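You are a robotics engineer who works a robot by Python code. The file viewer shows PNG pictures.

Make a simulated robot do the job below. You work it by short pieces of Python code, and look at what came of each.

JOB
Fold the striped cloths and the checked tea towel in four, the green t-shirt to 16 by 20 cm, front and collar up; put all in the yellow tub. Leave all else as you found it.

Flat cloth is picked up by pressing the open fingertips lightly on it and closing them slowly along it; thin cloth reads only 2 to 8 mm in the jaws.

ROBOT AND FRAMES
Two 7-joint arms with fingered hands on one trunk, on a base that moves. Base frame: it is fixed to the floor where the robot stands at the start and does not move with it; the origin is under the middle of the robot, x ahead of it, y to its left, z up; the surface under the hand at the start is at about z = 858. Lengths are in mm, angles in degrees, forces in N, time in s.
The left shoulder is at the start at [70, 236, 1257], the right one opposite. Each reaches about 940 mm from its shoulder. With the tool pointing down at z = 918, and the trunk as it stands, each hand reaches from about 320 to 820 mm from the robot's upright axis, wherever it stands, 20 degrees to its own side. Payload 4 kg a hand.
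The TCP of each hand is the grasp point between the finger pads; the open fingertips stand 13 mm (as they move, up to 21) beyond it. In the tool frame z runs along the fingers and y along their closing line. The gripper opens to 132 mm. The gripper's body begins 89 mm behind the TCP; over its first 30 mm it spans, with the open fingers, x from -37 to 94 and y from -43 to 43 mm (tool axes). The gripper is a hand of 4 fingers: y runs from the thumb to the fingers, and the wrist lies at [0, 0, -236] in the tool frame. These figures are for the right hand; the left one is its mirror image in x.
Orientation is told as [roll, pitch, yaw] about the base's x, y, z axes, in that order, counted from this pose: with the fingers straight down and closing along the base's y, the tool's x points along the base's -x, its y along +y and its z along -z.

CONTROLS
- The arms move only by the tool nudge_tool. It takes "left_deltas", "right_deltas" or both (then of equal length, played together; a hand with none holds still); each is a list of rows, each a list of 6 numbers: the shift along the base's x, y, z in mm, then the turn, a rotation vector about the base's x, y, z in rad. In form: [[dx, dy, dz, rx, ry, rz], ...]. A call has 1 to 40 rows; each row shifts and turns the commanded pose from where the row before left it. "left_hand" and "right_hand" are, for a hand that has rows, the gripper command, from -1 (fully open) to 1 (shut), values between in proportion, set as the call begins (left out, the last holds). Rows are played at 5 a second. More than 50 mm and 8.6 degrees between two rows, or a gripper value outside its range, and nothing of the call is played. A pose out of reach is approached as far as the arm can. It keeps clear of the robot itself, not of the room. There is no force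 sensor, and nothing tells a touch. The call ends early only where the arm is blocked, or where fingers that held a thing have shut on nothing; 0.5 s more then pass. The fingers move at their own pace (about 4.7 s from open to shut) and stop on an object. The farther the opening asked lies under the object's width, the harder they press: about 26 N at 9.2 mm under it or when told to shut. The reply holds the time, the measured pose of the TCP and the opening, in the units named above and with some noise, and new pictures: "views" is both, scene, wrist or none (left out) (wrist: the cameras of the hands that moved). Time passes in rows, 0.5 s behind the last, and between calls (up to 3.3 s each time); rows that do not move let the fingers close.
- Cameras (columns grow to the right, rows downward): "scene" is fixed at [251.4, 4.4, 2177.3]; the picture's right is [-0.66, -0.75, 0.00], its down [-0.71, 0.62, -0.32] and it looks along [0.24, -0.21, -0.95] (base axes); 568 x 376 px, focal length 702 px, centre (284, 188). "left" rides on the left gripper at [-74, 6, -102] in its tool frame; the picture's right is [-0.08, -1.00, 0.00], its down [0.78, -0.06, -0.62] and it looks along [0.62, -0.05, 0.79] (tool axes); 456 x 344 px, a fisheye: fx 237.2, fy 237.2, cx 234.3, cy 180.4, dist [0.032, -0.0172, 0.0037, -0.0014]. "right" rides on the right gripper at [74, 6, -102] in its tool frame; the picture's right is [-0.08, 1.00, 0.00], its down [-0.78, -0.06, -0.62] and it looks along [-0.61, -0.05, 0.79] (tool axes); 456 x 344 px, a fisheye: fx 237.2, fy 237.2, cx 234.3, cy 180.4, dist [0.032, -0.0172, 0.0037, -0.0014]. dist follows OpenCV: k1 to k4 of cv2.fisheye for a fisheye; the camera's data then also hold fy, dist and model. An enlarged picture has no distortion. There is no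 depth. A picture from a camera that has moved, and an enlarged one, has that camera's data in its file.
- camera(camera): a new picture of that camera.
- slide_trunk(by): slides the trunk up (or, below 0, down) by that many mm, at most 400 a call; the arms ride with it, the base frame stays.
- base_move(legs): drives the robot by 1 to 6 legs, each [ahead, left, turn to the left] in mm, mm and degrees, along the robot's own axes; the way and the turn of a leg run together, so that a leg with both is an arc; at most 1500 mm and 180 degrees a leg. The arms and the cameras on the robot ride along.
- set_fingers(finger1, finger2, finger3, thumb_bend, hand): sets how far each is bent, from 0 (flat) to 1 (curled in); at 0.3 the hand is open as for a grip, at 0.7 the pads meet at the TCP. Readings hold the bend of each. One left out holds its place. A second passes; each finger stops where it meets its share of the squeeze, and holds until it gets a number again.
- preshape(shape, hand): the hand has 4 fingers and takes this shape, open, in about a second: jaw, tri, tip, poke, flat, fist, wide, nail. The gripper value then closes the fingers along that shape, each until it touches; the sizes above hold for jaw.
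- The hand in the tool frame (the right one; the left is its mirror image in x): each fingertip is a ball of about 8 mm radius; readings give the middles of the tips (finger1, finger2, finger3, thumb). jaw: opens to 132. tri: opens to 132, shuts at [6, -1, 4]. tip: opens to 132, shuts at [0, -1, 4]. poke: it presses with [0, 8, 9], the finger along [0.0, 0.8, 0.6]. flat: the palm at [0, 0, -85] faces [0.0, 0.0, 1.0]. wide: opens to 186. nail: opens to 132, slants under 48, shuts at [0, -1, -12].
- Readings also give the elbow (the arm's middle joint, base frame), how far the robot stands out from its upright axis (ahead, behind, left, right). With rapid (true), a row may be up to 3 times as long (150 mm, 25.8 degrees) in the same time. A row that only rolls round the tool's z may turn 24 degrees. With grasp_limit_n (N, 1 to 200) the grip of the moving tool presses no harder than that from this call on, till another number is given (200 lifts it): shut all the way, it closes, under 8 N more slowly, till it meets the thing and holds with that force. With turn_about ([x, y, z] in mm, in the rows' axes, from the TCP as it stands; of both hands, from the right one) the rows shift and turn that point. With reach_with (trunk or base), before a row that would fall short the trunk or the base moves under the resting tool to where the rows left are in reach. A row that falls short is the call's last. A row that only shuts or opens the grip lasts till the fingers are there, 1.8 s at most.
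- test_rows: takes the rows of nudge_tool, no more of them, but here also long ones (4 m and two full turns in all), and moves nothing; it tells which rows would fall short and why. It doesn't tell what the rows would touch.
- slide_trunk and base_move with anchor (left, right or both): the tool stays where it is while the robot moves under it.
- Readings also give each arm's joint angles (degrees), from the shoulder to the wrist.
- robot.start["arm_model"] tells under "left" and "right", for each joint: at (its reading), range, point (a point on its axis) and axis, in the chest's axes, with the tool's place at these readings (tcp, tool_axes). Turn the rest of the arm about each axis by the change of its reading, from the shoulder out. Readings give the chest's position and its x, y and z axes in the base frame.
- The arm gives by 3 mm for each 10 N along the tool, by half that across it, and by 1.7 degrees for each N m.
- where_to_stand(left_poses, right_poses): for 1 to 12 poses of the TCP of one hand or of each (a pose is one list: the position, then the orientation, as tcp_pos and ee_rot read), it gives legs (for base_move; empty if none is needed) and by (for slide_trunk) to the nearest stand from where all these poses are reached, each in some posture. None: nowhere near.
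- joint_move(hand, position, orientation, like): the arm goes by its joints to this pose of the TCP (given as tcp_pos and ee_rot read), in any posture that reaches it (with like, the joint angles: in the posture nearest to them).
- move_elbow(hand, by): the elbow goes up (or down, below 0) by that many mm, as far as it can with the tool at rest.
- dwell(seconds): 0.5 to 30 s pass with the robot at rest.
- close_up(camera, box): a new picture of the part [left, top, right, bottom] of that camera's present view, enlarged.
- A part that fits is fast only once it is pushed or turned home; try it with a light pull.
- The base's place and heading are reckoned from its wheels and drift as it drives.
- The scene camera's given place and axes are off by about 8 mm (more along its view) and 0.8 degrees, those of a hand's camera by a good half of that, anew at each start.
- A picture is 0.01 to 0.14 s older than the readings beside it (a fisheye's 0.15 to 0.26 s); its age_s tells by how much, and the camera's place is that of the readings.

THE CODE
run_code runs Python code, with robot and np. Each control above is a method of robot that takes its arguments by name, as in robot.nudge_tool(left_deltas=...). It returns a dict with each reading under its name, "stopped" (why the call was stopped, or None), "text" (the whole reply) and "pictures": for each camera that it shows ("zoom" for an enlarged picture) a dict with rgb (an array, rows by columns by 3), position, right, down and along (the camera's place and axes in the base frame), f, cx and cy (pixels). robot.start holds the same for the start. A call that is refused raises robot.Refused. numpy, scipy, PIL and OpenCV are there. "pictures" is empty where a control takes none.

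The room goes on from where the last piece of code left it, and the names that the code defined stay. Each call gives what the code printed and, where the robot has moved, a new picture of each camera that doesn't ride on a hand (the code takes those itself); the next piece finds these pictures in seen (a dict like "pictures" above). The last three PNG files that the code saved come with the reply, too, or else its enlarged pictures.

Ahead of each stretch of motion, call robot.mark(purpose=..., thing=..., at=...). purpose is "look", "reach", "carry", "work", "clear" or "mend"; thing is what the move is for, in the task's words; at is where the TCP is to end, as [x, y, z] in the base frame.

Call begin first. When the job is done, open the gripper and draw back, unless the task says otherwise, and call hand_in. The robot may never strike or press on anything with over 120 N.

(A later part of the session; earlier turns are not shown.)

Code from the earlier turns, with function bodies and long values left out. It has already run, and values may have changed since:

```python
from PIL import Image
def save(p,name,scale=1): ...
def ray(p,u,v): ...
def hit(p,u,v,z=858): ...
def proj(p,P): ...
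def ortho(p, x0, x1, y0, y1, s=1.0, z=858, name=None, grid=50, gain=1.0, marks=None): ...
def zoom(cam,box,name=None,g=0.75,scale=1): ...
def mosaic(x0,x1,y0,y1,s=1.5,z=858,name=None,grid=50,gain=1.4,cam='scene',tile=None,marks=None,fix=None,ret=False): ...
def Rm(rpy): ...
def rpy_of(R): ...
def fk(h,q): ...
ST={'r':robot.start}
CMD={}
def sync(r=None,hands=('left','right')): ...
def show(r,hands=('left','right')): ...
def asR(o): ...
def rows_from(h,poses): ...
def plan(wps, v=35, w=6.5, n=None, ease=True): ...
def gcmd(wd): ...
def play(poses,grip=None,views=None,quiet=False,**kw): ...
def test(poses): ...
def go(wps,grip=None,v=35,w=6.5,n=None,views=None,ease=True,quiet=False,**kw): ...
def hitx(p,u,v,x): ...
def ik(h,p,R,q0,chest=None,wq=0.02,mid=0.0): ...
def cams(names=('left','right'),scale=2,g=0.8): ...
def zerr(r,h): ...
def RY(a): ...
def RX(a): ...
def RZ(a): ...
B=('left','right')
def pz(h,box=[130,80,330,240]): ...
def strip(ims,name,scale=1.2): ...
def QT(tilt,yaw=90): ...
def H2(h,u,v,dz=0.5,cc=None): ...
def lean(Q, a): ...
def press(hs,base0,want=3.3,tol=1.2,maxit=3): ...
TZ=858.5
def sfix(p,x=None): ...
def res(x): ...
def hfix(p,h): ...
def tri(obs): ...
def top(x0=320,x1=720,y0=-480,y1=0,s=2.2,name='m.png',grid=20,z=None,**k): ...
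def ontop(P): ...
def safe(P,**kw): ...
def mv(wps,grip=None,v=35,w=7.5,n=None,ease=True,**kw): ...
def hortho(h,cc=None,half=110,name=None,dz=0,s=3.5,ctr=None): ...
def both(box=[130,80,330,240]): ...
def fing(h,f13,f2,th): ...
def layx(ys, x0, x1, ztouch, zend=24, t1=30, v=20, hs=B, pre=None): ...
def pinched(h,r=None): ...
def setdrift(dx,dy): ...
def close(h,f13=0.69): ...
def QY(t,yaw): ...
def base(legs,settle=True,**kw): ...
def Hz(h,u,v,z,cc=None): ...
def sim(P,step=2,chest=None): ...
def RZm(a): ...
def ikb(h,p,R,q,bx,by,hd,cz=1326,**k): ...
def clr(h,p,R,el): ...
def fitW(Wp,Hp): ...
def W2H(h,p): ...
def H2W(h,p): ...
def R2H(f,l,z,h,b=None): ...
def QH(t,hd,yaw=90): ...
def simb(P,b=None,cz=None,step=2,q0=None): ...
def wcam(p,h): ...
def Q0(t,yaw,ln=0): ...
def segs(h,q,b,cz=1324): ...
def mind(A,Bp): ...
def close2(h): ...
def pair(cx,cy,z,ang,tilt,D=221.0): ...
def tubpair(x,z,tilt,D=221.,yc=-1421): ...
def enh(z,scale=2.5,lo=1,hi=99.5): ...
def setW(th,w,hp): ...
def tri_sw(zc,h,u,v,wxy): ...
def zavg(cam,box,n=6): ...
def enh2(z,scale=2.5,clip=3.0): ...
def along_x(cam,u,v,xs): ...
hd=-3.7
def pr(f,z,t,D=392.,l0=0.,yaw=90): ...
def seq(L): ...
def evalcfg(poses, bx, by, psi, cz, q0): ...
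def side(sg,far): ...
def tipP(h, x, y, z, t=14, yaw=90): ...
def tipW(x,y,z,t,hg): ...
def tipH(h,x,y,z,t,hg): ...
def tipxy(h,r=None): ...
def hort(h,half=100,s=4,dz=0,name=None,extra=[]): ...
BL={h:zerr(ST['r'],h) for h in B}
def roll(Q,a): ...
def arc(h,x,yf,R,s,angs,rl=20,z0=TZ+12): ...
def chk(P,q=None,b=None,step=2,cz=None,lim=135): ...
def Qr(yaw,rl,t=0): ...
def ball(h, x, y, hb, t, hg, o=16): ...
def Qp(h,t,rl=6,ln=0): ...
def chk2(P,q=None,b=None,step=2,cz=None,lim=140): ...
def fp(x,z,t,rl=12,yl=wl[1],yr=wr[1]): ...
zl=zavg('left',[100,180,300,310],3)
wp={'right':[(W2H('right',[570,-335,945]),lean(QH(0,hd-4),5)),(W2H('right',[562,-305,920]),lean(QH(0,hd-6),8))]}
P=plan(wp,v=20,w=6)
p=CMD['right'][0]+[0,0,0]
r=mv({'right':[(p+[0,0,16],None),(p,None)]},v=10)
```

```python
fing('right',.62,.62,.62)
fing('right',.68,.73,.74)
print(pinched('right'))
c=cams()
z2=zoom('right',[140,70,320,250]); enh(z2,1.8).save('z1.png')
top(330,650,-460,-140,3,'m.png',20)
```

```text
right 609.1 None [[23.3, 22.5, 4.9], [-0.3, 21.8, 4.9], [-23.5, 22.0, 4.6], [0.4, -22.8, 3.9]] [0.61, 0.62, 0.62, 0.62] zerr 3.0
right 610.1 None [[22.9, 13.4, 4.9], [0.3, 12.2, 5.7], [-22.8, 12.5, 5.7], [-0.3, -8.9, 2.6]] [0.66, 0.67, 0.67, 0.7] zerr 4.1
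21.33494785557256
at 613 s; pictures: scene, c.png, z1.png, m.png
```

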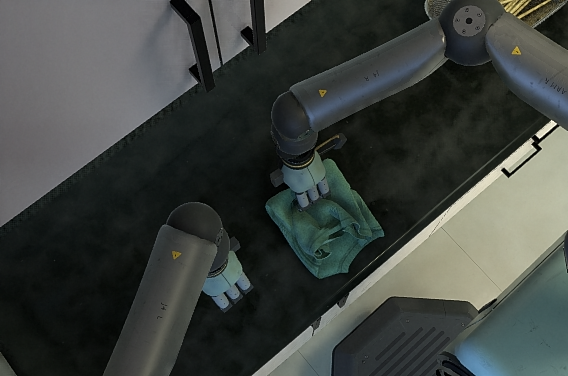

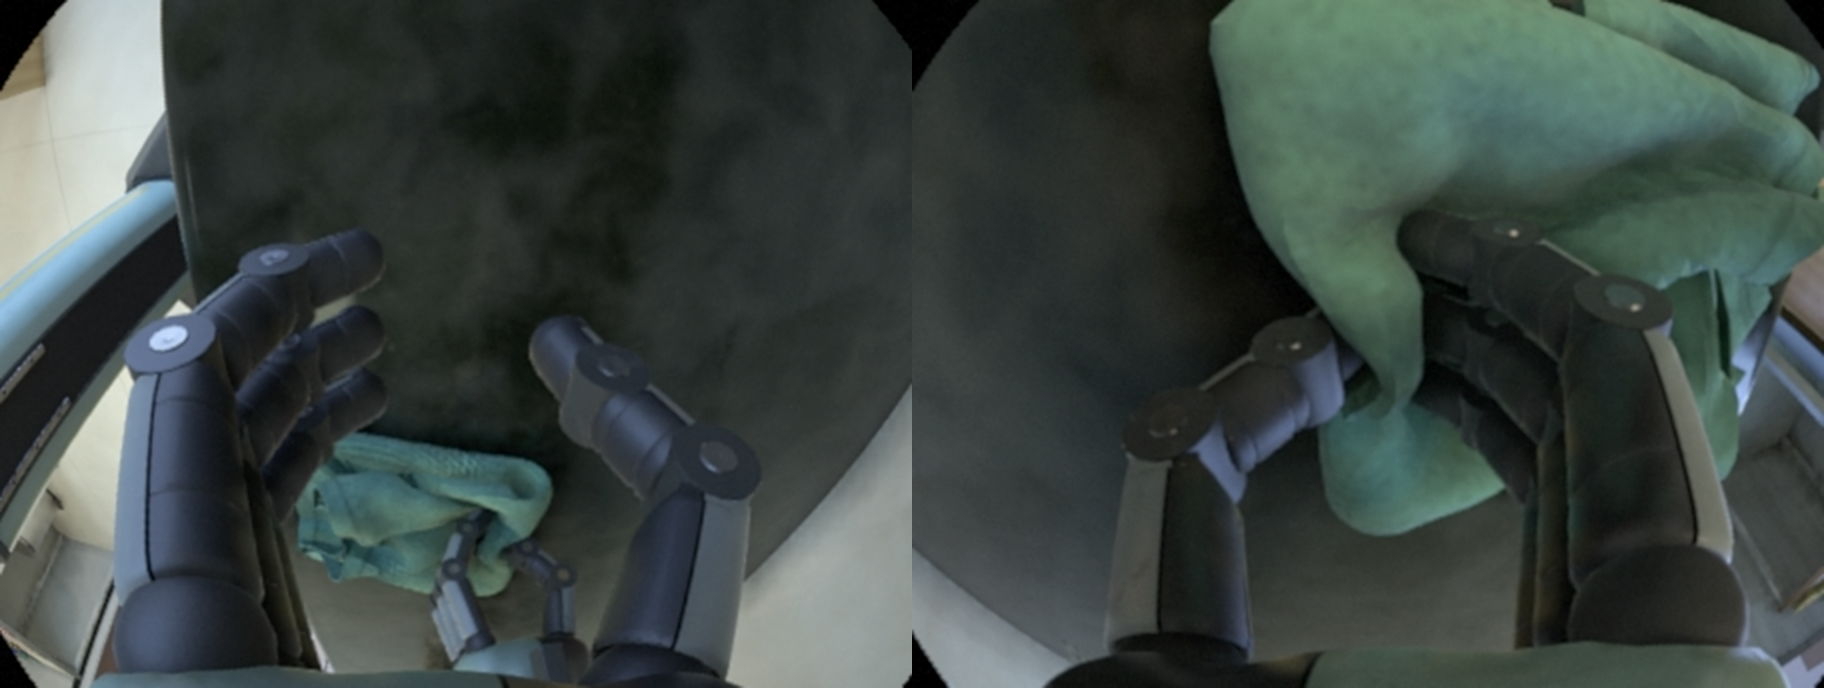

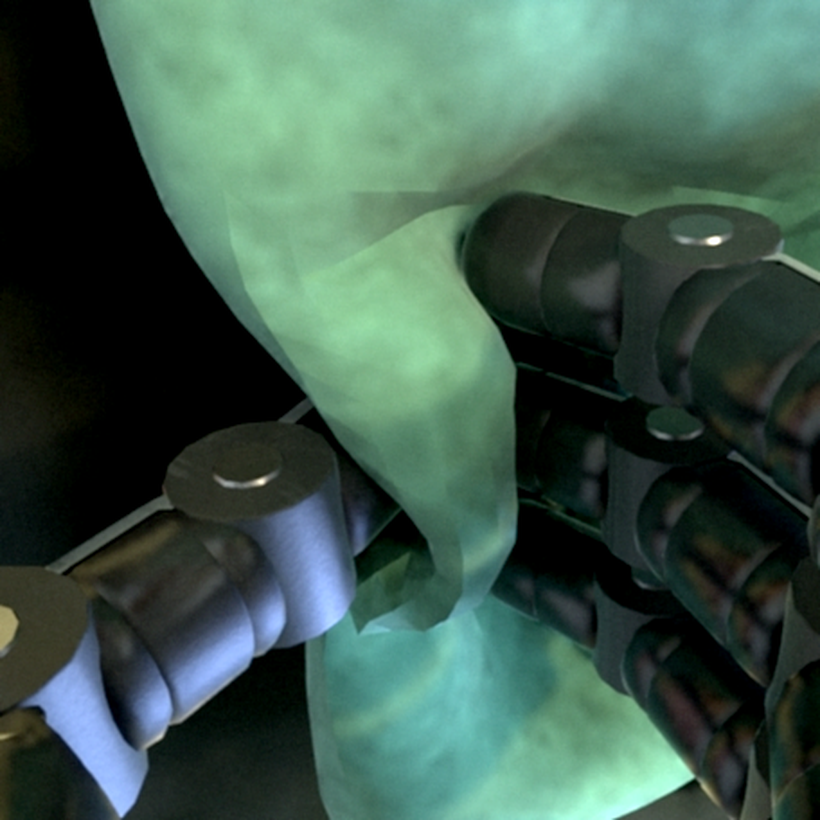

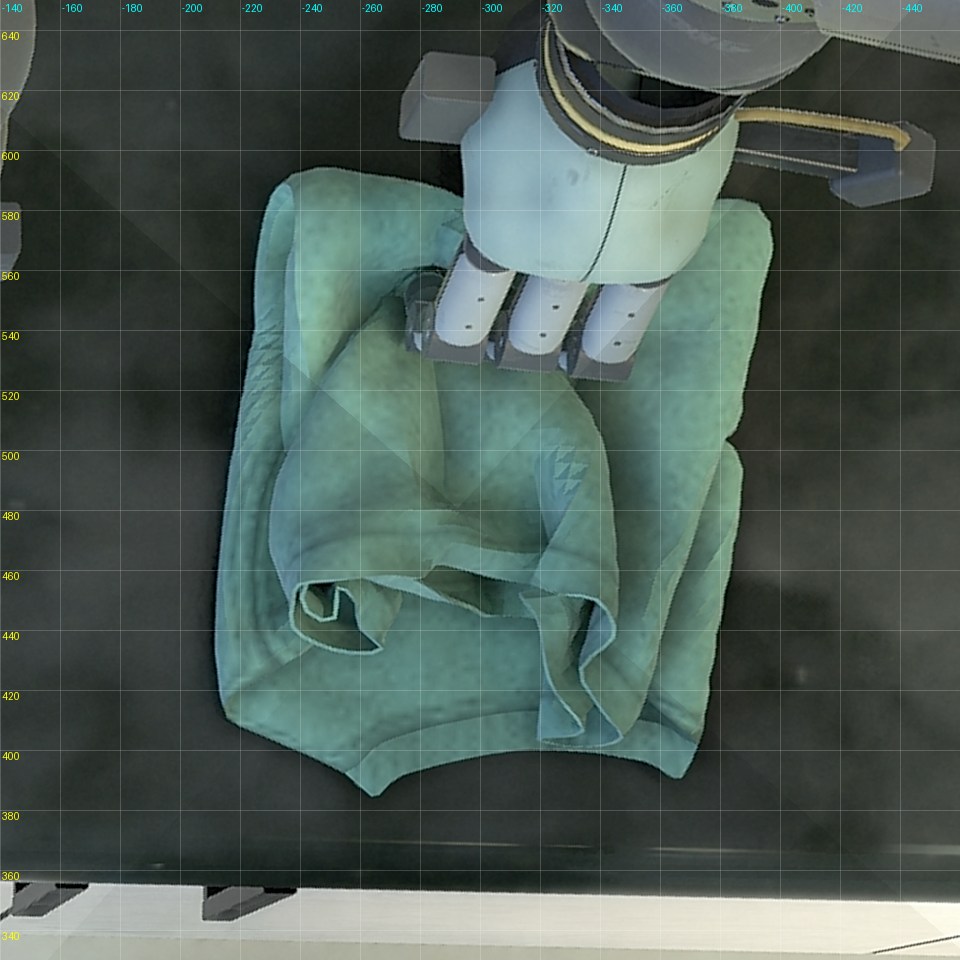

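```python
wp={'right':[(W2H('right',[556,-305,950]),lean(QH(0,hd-4),4)),(W2H('right',[545,-310,1060]),QH(8,hd+5)),(W2H('right',[548,-330,1135]),QH(20,hd+40)),(W2H('right',[555,-370,1160]),QH(26,hd+72))],
    'left':[(W2H('left',[520,-70,990]),None),(W2H('left',[525,-70,1040]),QH(6,hd)),(W2H('left',[535,-75,1080]),QH(12,hd)),(W2H('left',[545,-80,1100]),QH(16,hd))]}
P=plan(wp,v=20,w=5.5); chk2(P); simb(P,step=5); test(P)
```

```text
[(242, 247, 0.0), (239, 241, 0.0), (237, 238, 0.0), (239, 238, 0.0), (242, 241, 0.0), (253, 246, 0.0), (267, 251, 0.0), (284, 258, 0.0), (304, 265, 0.0), (327, 276, 0.0), (353, 289, 0.0), (369, 297, 0.0)]
right [ 584 -350  963] [  97    3 -110   84  -71   12   -5] 0.0 elbW [ 475 -559 1355] wtopW [ 574 -306 1285]
right [ 574 -354 1062] [ 108    7 -104  101  -75    8   -1] 0.0 elbW [ 461 -586 1425] wtopW [ 503 -313 1382]
right [ 575 -366 1124] [ 114   17 -101  113  -71    6  -22] 0.0 elbW [ 440 -645 1461] wtopW [ 468 -369 1434]
right [ 577 -390 1157] [ 116   30 -100  118  -63    9  -53] 0.0 elbW [ 413 -720 1458] wtopW [ 478 -450 1454]
right [ 580 -415 1167] [ 115   38 -101  117  -59   16  -76] 0.0 elbW [ 393 -762 1446] wtopW [ 510 -507 1456]
left [ 562 -113  992] [ 102   53 -111  117  -77    1  -27] 0.0 elbW [ 362  156 1370] wtopW [ 518  -70 1322]
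left [ 566 -113 1037] [ 107   55 -108  122  -79    1  -24] 0.0 elbW [ 346  167 1388] wtopW [ 492  -69 1365]
left [ 573 -117 1069] [ 111   56 -106  125  -81    1  -22] 0.0 elbW [ 337  171 1400] wtopW [ 473  -72 1394]
left [ 581 -121 1091] [ 113   57 -105  127  -81    0  -20] 0.0 elbW [ 333  172 1408] wtopW [ 460  -77 1411]
left [ 586 -125 1100] [ 114   57 -104  128  -81   -1  -19] 0.0 elbW [ 332  172 1411] wtopW [ 454  -79 1417]
every row is in reach
at 617 s; pictures: scene
```

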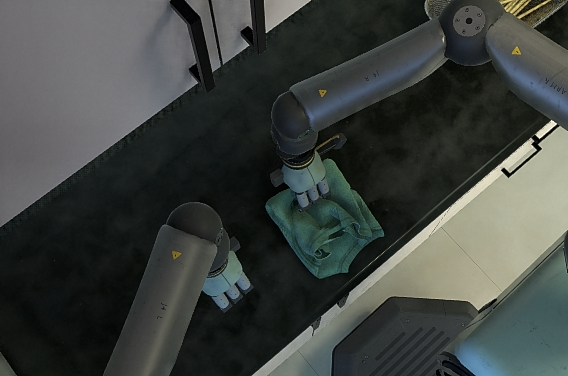

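```python
wp['right']=[(W2H('right',[552,-305,950]),lean(QH(0,hd-4),4)),(W2H('right',[532,-310,1060]),QH(8,hd+5)),(W2H('right',[525,-330,1135]),QH(22,hd+40)),(W2H('right',[525,-370,1165]),QH(32,hd+72))]
wp['left']=[(W2H('left',[520,-75,990]),None),(W2H('left',[525,-85,1040]),QH(6,hd)),(W2H('left',[535,-100,1080]),QH(12,hd)),(W2H('left',[545,-115,1100]),QH(16,hd))]
P=plan(wp,v=20,w=5.5); chk2(P); simb({'right':P['right']},step=6)
robot.mark(purpose='carry',thing='green t-shirt',at=list(map(float,W2H('right',[500,-1475,915]))))
r=safe(P)
print(pinched('right'))
c=cams()
z=zoom('scene',[220,70,400,210]); enh(z,2).save('z1.png')
zl=zavg('left',[130,200,330,344],3); enh(zl,2.2).save('z2.png')
```

```text
[(240, 246, 0.0), (234, 237, 0.0), (230, 230, 0.0), (228, 227, 0.0), (227, 226, 0.0), (235, 227, 0.0), (248, 230, 0.0), (264, 235, 0.0), (283, 240, 0.0), (306, 248, 0.0), (331, 258, 0.0), (347, 265, 0.0)]
right [ 576 -350  985] [  99    4 -108   90  -72   10   -3] 0.0 elbW [ 473 -567 1371] wtopW [ 553 -306 1307]
right [ 558 -356 1090] [ 111   11 -101  110  -74    6   -5] 0.0 elbW [ 453 -609 1445] wtopW [ 466 -333 1406]
right [ 552 -377 1148] [115  27 -98 124 -66   2 -35] 0.0 elbW [ 421 -702 1460] wtopW [ 432 -426 1443]
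right [ 550 -413 1172] [113  45 -97 125 -56  12 -74] 0.0 elbW [ 375 -796 1426] wtopW [ 470 -536 1444]
t 623.2 stopped: None base [87.9, -351.9, -3.7] chest z 1331.2
  right [548.8, -412.9, 1173.3] [-32.1, 0.1, 158.4] w 16.2 err [-1.2 -0.1  1.3] elb [ 365. -828. 1453.] q [ 119.   45. -103.  127.  -52.   13.  -72.]
  left [582.9, -160.5, 1099.4] [-16.1, 0.2, 86.5] w 39.3 err [-1.  -1.  -0.6] elb [ 404.  109. 1454.] q [ 122.   49. -114.  130.  -74.    0.  -11.]
21.317598363793238
at 624 s; pictures: scene, c.png, z1.png, z2.png
```

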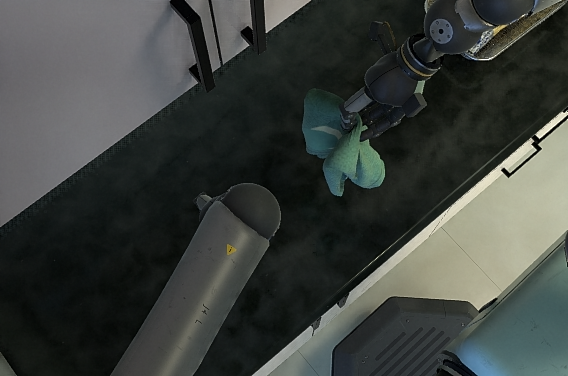

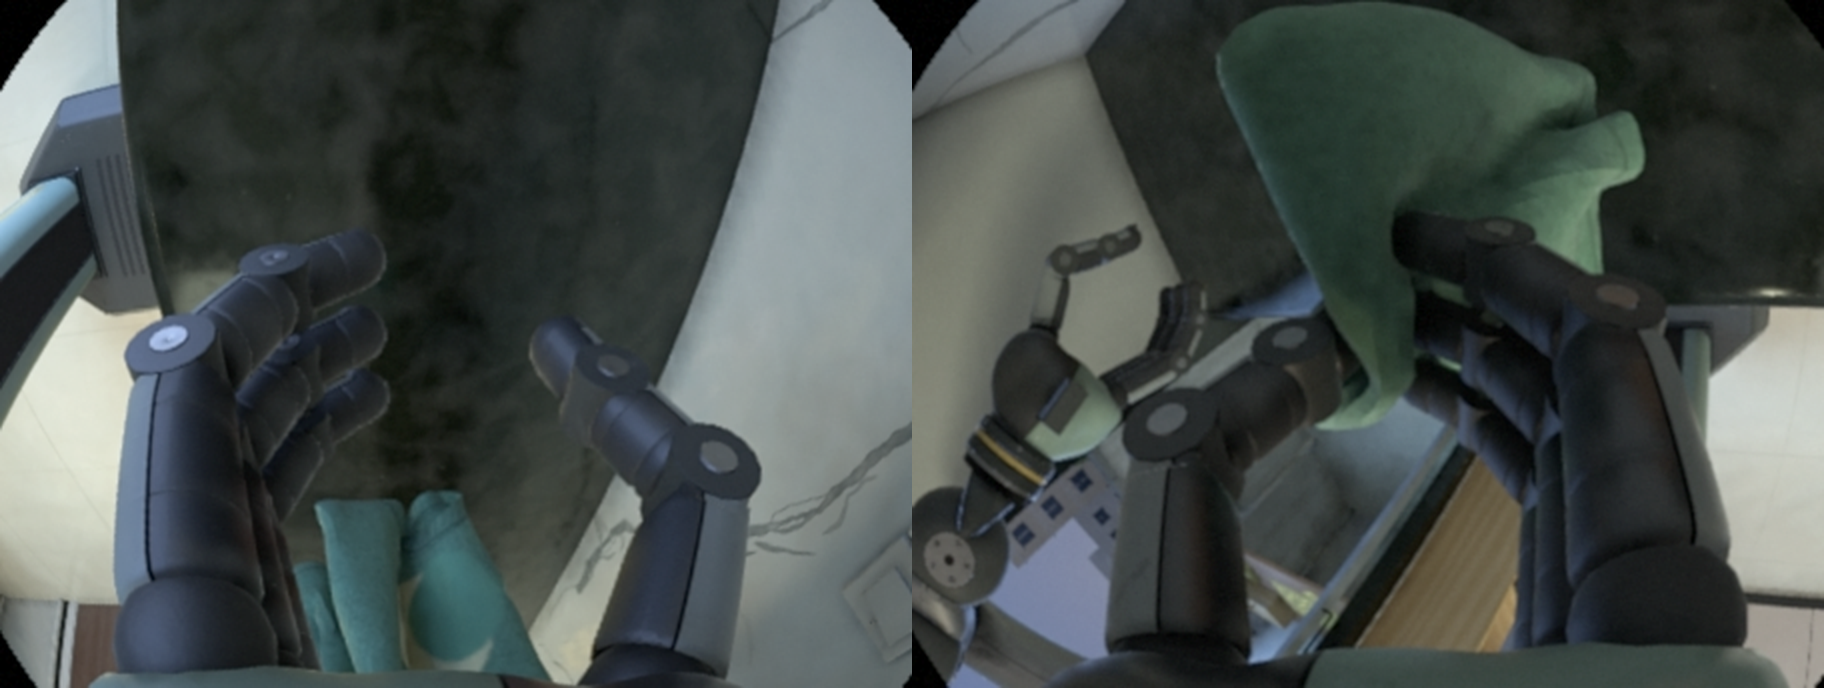

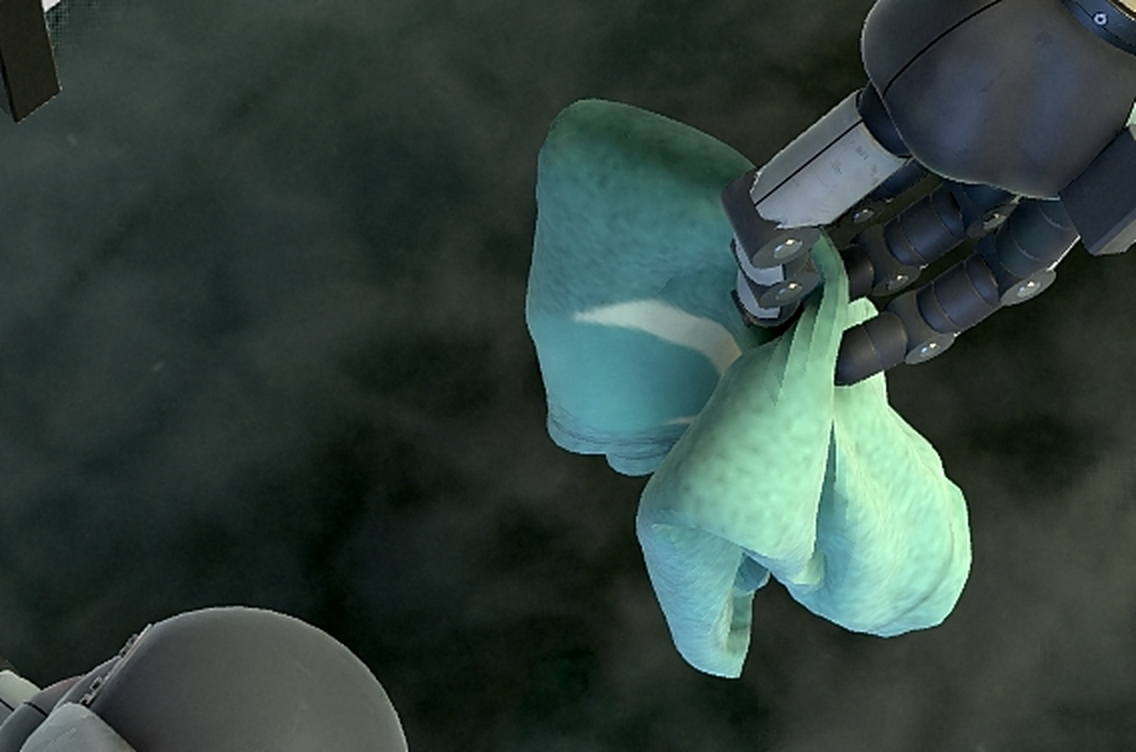

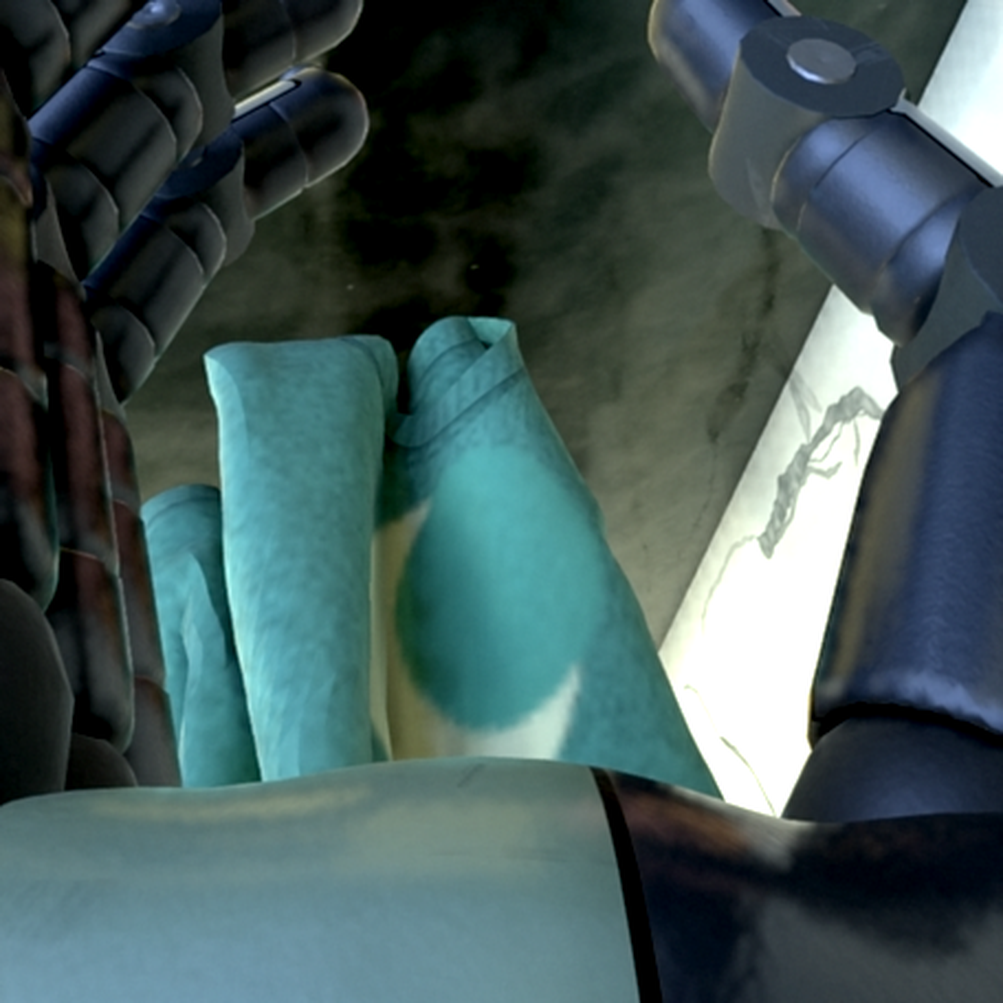

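```python
wp={'right':[(W2H('right',[600,-345,1130]),QH(32,hd+35)),(W2H('right',[690,-325,1075]),QH(32,hd+3)),(W2H('right',[650,-325,1030]),QH(33,hd)),(W2H('right',[560,-325,945]),QH(37,hd)),(W2H('right',[485,-325,900]),QH(40,hd))],
    'left':[(W2H('left',[550,-108,1080]),QH(14,hd)),(W2H('left',[560,-100,1040]),QH(10,hd)),(W2H('left',[565,-100,1020]),QH(8,hd)),(W2H('left',[575,-100,990]),QH(4,hd)),(W2H('left',[585,-100,965]),QH(0,hd))]}
P=plan(wp,v=20,w=6); q=chk2(P); simb({'right':P['right']},step=6); test(P)
```

```text
[(338, 260, 0.0), (322, 253, 0.0), (303, 249, 0.0), (283, 249, 0.0), (264, 258, 0.0), (243, 264, 0.0), (229, 253, 0.0), (223, 238, 0.0), (226, 230, 0.0), (234, 226, 0.0), (250, 228, 0.0), (274, 236, 0.0), (308, 248, 0.0), (317, 252, 0.0)]
right [ 612 -395 1144] [ 116   32 -105  121  -57   -6  -40] 0.0 elbW [ 410 -730 1453] wtopW [ 453 -463 1417]
right [ 716 -379 1088] [ 109   10 -109   95  -66  -14  -11] 0.0 elbW [ 459 -604 1427] wtopW [ 514 -342 1360]
right [ 644 -374 1002] [ 102    5 -114  106  -70  -29   10] 0.0 elbW [ 471 -574 1384] wtopW [ 428 -324 1266]
right [ 552 -368  928] [  93   -6 -122  114  -80  -43   35] 0.0 elbW [ 471 -512 1328] wtopW [ 319 -324 1179]
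right [ 513 -365  907] [  92  -14 -128  115  -84  -44   50] 0.0 elbW [ 459 -462 1316] wtopW [ 272 -324 1152]
every row is in reach
at 624 s; pictures: scene
```

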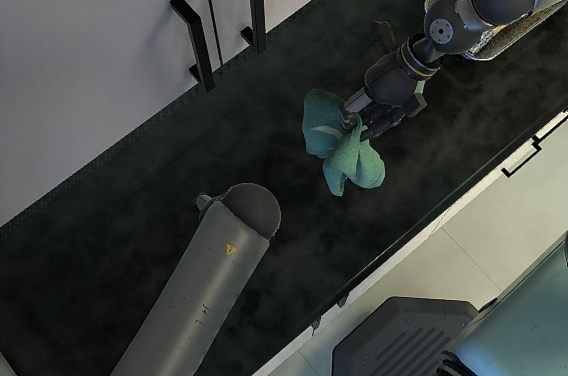

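```python
robot.mark(purpose='mend',thing='green t-shirt',at=list(map(float,wp['right'][-1][0])))
r=safe(P)
c=cams()
top(380,740,-500,-140,2.6,'m.png',20)
zl=zavg('left',[100,180,300,310],3); enh(zl,2.2).save('z1.png')
```

```text
t 630.5 stopped: None base [87.9, -351.9, -3.7] chest z 1332.0
  right [512.7, -365.7, 908.4] [-39.7, 0.1, 86.5] w 16.0 err [-0.2 -0.4  1.4] elb [ 474. -486. 1343.] q [  95.  -17. -131.  117.  -81.  -42.   52.]
  left [624.0, -147.6, 965.3] [-0.1, 0.2, 86.5] w 39.3 err [-0.8 -0.5  0.3] elb [ 463.   61. 1393.] q [ 106.   39. -123.  103.  -65.    7.  -28.]
at 631 s; pictures: scene, c.png, m.png, z1.png
```

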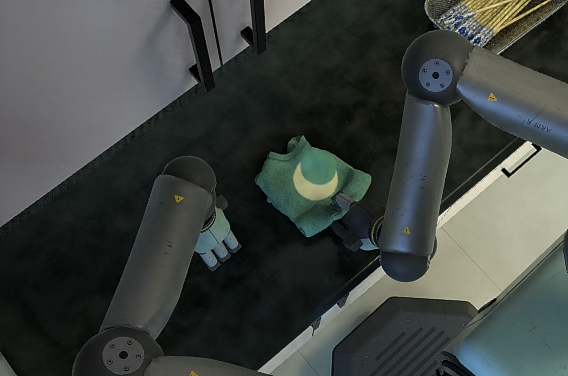

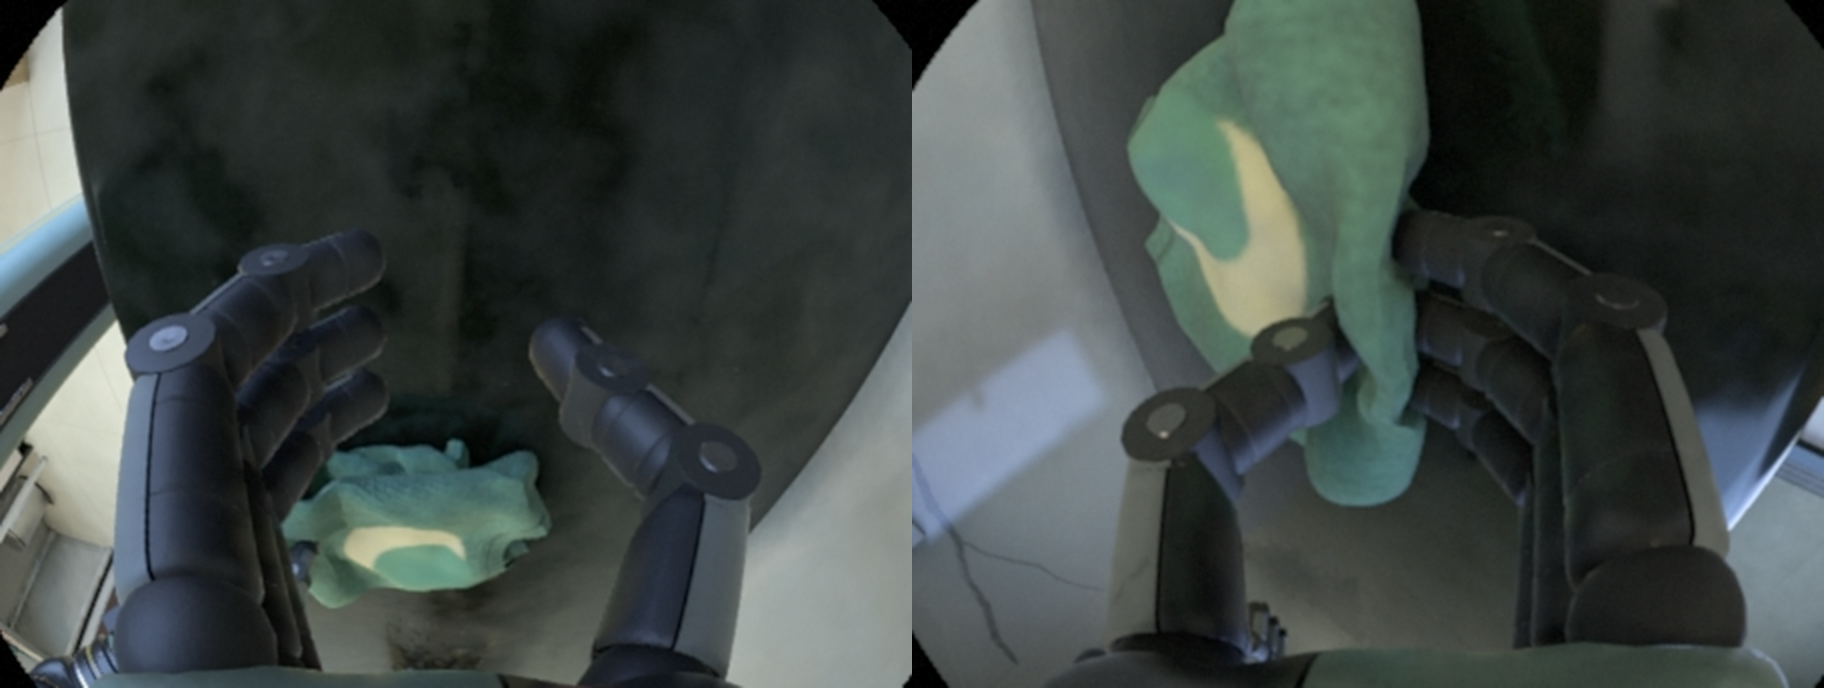

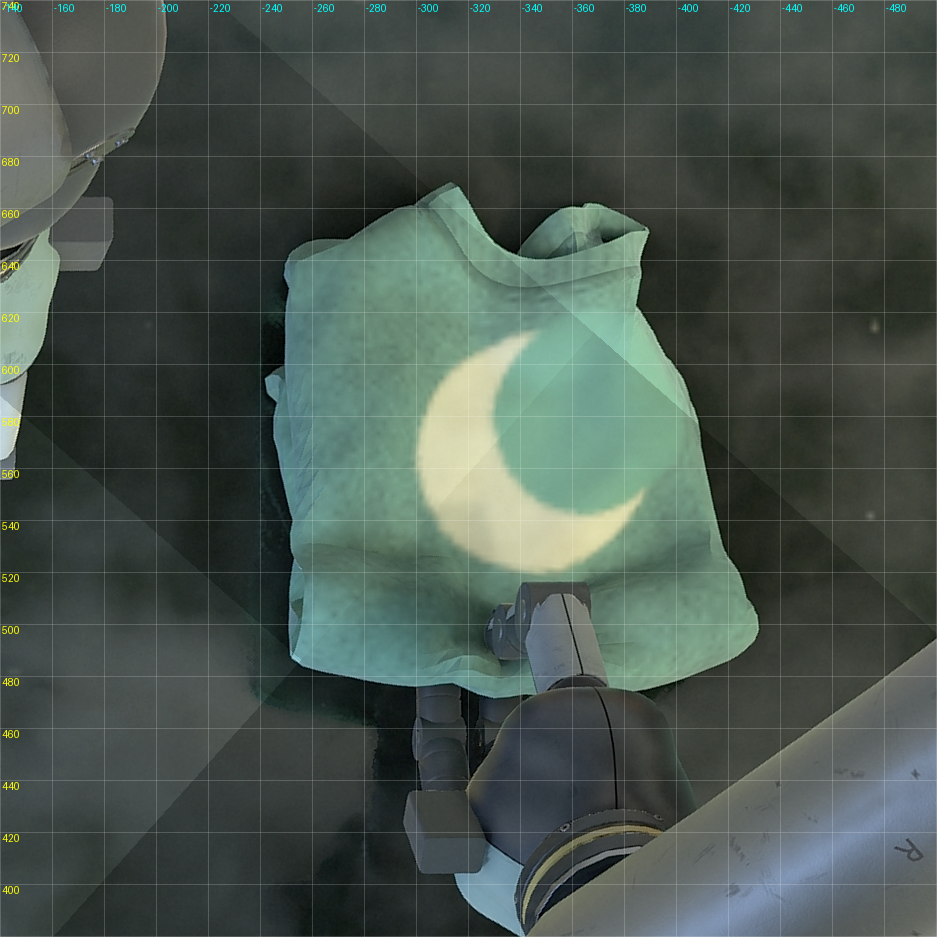

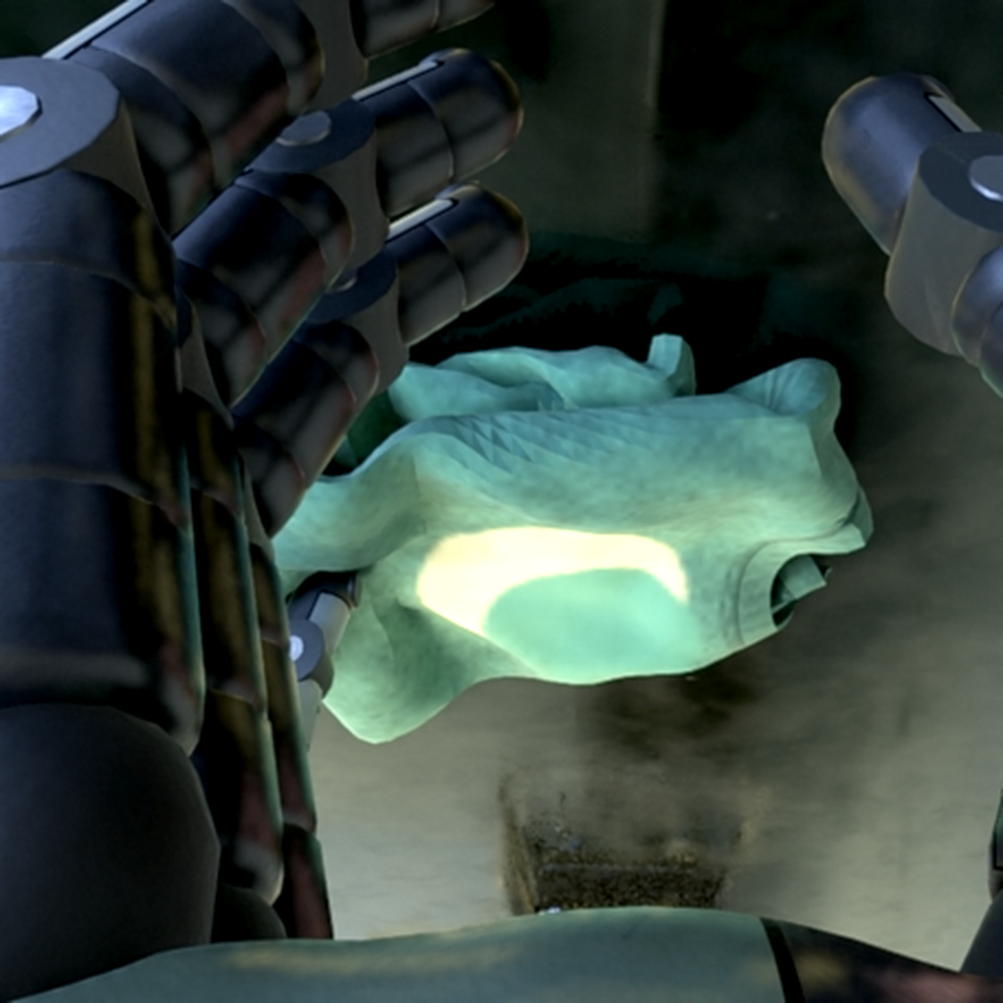

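```python
wp={'right':[(W2H('right',[470,-325,883]),QH(28,hd))]}
P=plan(wp,v=10,w=4); chk2(P)
r=safe(P); print(zerr(r,'right'))
robot.mark(purpose='clear',thing='green t-shirt',at=list(map(float,W2H('right',[560,-520,965]))))
r=fing('right',.66,.66,.5)
wp={'right':[(W2H('right',[448,-325,892]),QH(26,hd)),(W2H('right',[440,-345,935]),QH(16,hd)),(W2H('right',[490,-450,965]),QH(6,hd)),(W2H('right',[570,-520,965]),QH(0,hd))]}
P=plan(wp,v=20,w=6); chk2(P)
r=safe(P)
c=cams()
top(380,740,-500,-140,2.6,'m.png',20)
zl=zavg('left',[100,180,300,310],3); zr=zavg('right',[130,170,330,310],3)
I=Image.new('RGB',(1824,912)); I.paste(enh(zl,2),(0,0)); I.paste(enh(zr,2),(912,0)); I.save('z1.png')
```

```text
[(307, 253, 0.0), (296, 259, 0.0), (294, 260, 0.0)]
t 631.9 stopped: None base [87.9, -351.9, -3.7] chest z 1332.0
  right [497.7, -364.8, 891.3] [-28.1, -0.2, 86.4] w 15.8 err [-0.2 -0.4  1.3] elb [ 485. -535. 1345.] q [  95.   -9. -127.  116.  -70.  -35.   36.]
1.2999999999999545
right 633.2 None [[24.2, 15.2, 5.0], [-0.1, 15.1, 6.1], [-22.5, 15.1, 6.2], [0.1, -42.1, 3.2]] [0.66, 0.66, 0.66, 0.5] zerr 1.4
[(305, 268, 0.0), (301, 278, 0.0), (309, 296, 0.0), (329, 323, 0.0), (353, 351, 0.0), (374, 374, 0.0), (393, 395, 0.0), (409, 415, 0.0), (412, 419, 0.0)]
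t 637.8 stopped: None base [87.9, -351.9, -3.7] chest z 1331.6
  right [585.5, -565.2, 973.2] [-0.2, 0.0, 86.5] w 46.6 err [0.  0.1 1.2] elb [ 428. -772. 1411.] q [ 108.   32. -124.  106.  -63.    8.  -19.]
at 638 s; pictures: scene, c.png, m.png, z1.png
```

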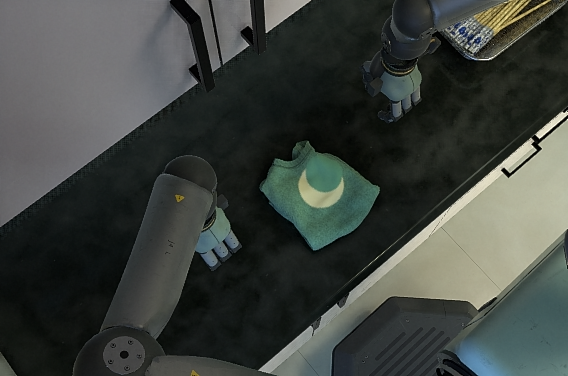

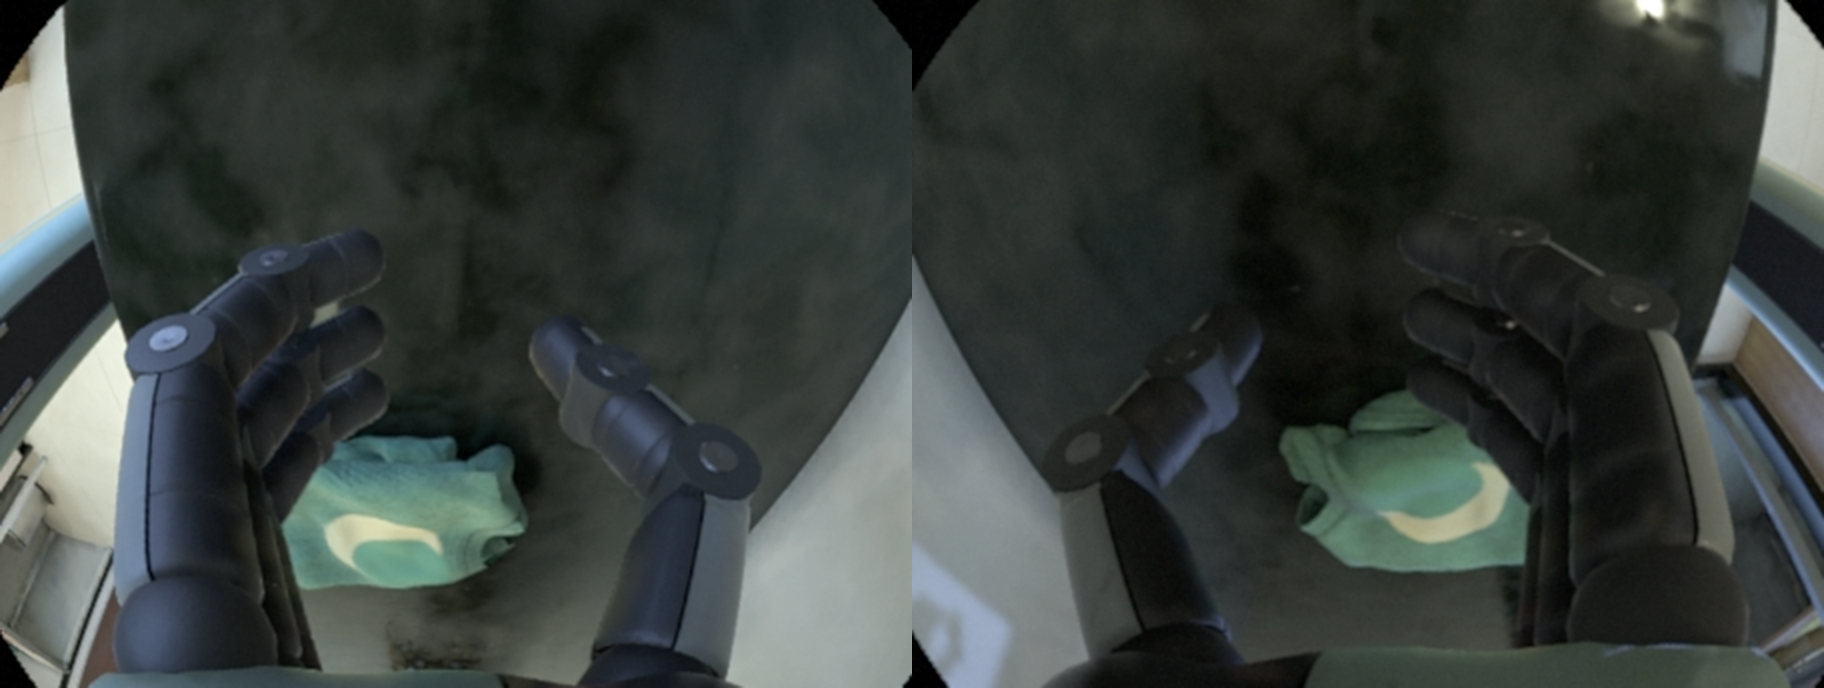

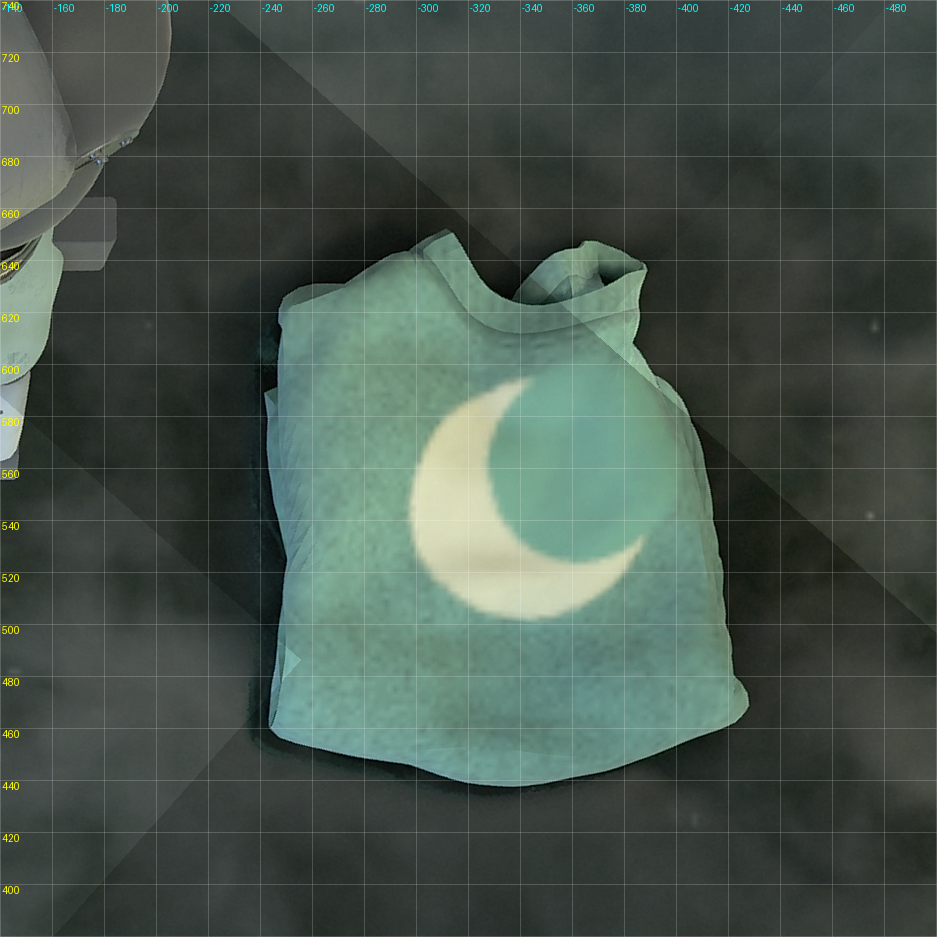

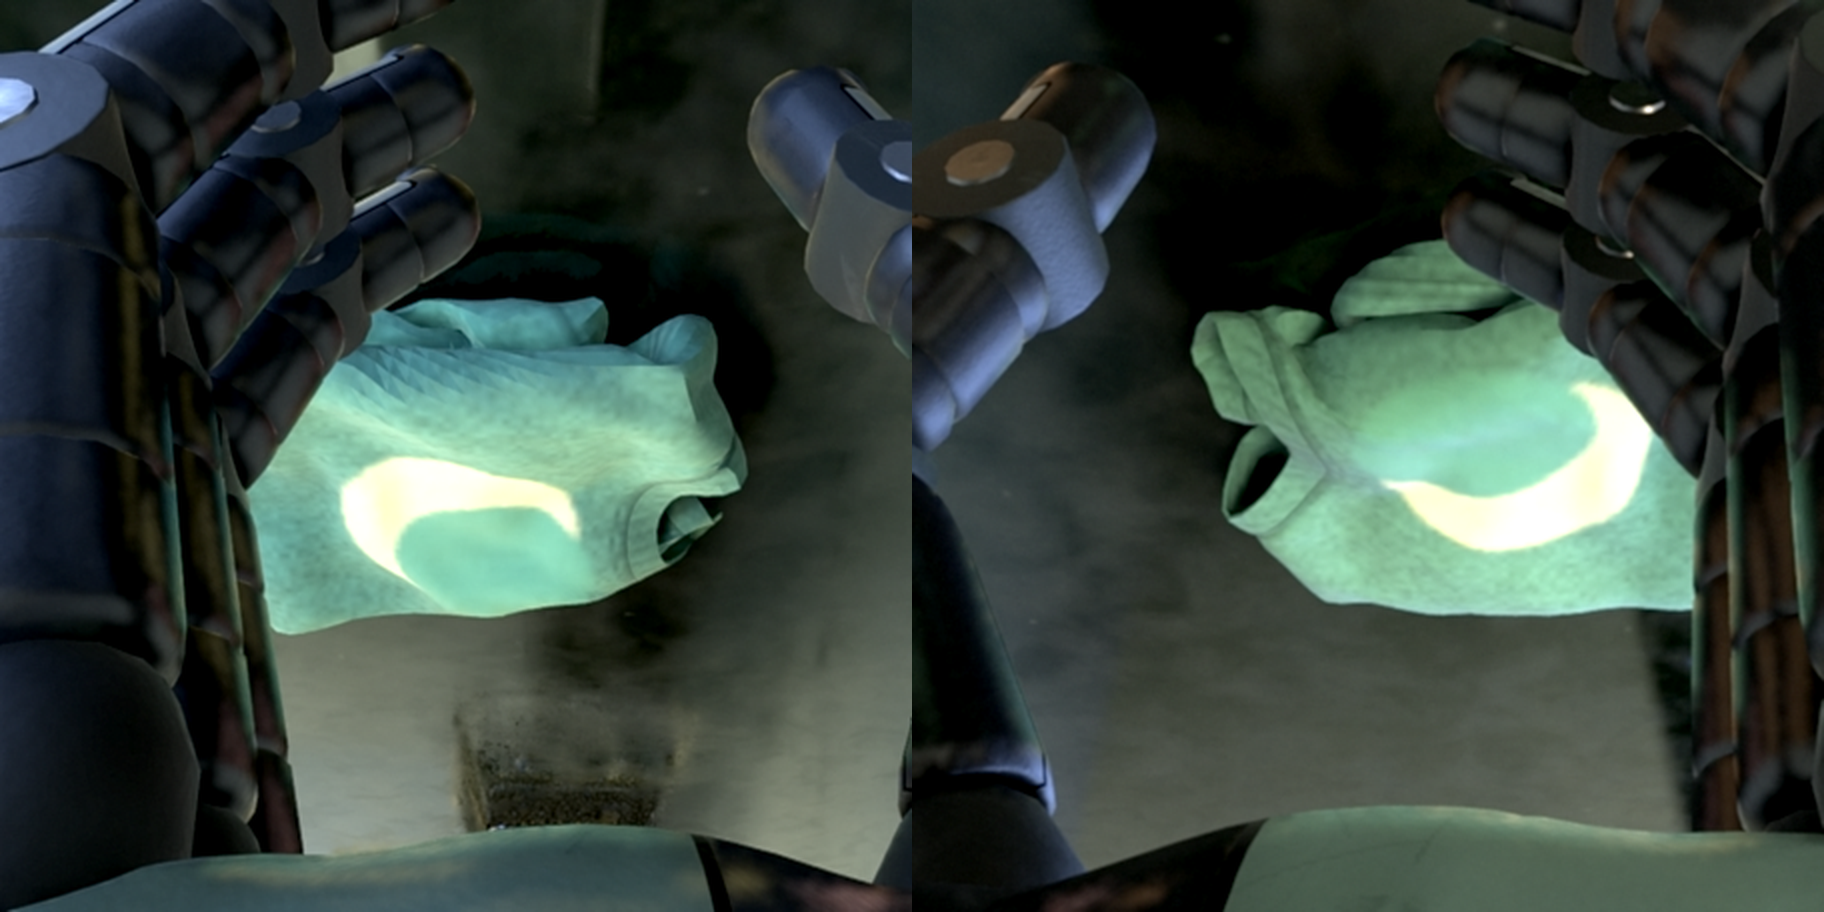

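```python
pts={'moon tip A':((578,532),(1385,483),(594,-344)),'moon tip B':((412,585),(1575,385),(533,-387)),'neck tip L':((740,488),(1226,516),(650,-313)),'neck tip R':((720,517),(1205,315),(637,-388)),'shoulder L':((690,368),(1325,602),(618,-248))}
for k,(a,b,w) in pts.items():
    X1,e1=tri_sw(zl,'left',a[0]/2,a[1]/2,w); X2,e2=tri_sw(zr,'right',(b[0]-912)/2,b[1]/2,w)
    print(k,H2W('left',X1)-[0,0,TZ],e1,H2W('right',X2)-[0,0,TZ],e2)
```

```text
moon tip A [ 582.9 -333.5   39.5] 0.8 [ 585.9 -334.4   36.5] 1.6
moon tip B [ 521.2 -373.5   41.5] 3.1 [ 526.4 -376.2   34.5] 1.1
neck tip L [ 637.1 -304.1   38.5] 1.3 [ 644.3 -306.6   28.5] 3.2
neck tip R [ 6.454e+02 -3.887e+02  5.000e-01] 7.9 [ 639.3 -386.1    8.5] 4.4
shoulder L [ 612.1 -241.5   37.5] 4.7 [ 617.2 -243.2   28.5] 6.8
at 638 s; pictures: none, as the robot has not moved
```

```python
wp={'left':[(W2H('left',[520,-200,945]),Qp('left',2,2)),(W2H('left',[468,-266,915]),roll(QH(4,hd-6),-4))],
    'right':[(W2H('right',[515,-450,945]),Qp('right',2,2)),(W2H('right',[470,-398,915]),roll(QH(4,hd+8),4))]}
P=plan(wp,v=20,w=6); chk2(P)
robot.mark(purpose='reach',thing='green t-shirt',at=list(map(float,W2H('left',[468,-266,874]))))
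r=safe(P,grip={'left':38,'right':38})
c=cams()
for h in B: hort(h,dz=10,half=90,s=4.4); BL[h]=zerr(ST['r'],h); print(tipxy(h).tolist())
```

```text
[(385, 387, 0.0), (341, 335, 0.0), (294, 284, 0.0), (249, 234, 0.0), (207, 185, 0.0), (168, 141, 0.0), (160, 132, 0.0)]
t 641.5 stopped: None base [87.9, -351.9, -3.7] chest z 1332.1
  left [497.1, -306.5, 914.6] [-4.4, 4.1, 80.3] w 37.8 err [-0.5 -1.1 -0.4] elb [ 507.  -28. 1349.] q [  95.   24. -118.  120.  -61.  -13.   -3.]
  right [492.8, -436.8, 923.8] [-4.6, -4.0, 94.5] w 37.2 err [-0.5  0.4  1.8] elb [ 467. -708. 1372.] q [ 100.   21. -120.  120.  -58.  -10.   -3.]
[[474.6, -279.8, 905.7], [472.2, -302.8, 906.1], [467.6, -325.7, 908.8], [526.1, -311.5, 913.3]]
[[468.2, -460.7, 914.9], [466.7, -438.5, 915.7], [464.2, -415.7, 917.0], [521.8, -434.5, 922.0]]
at 642 s; pictures: scene, c.png, o_left.png, o_right.png
```

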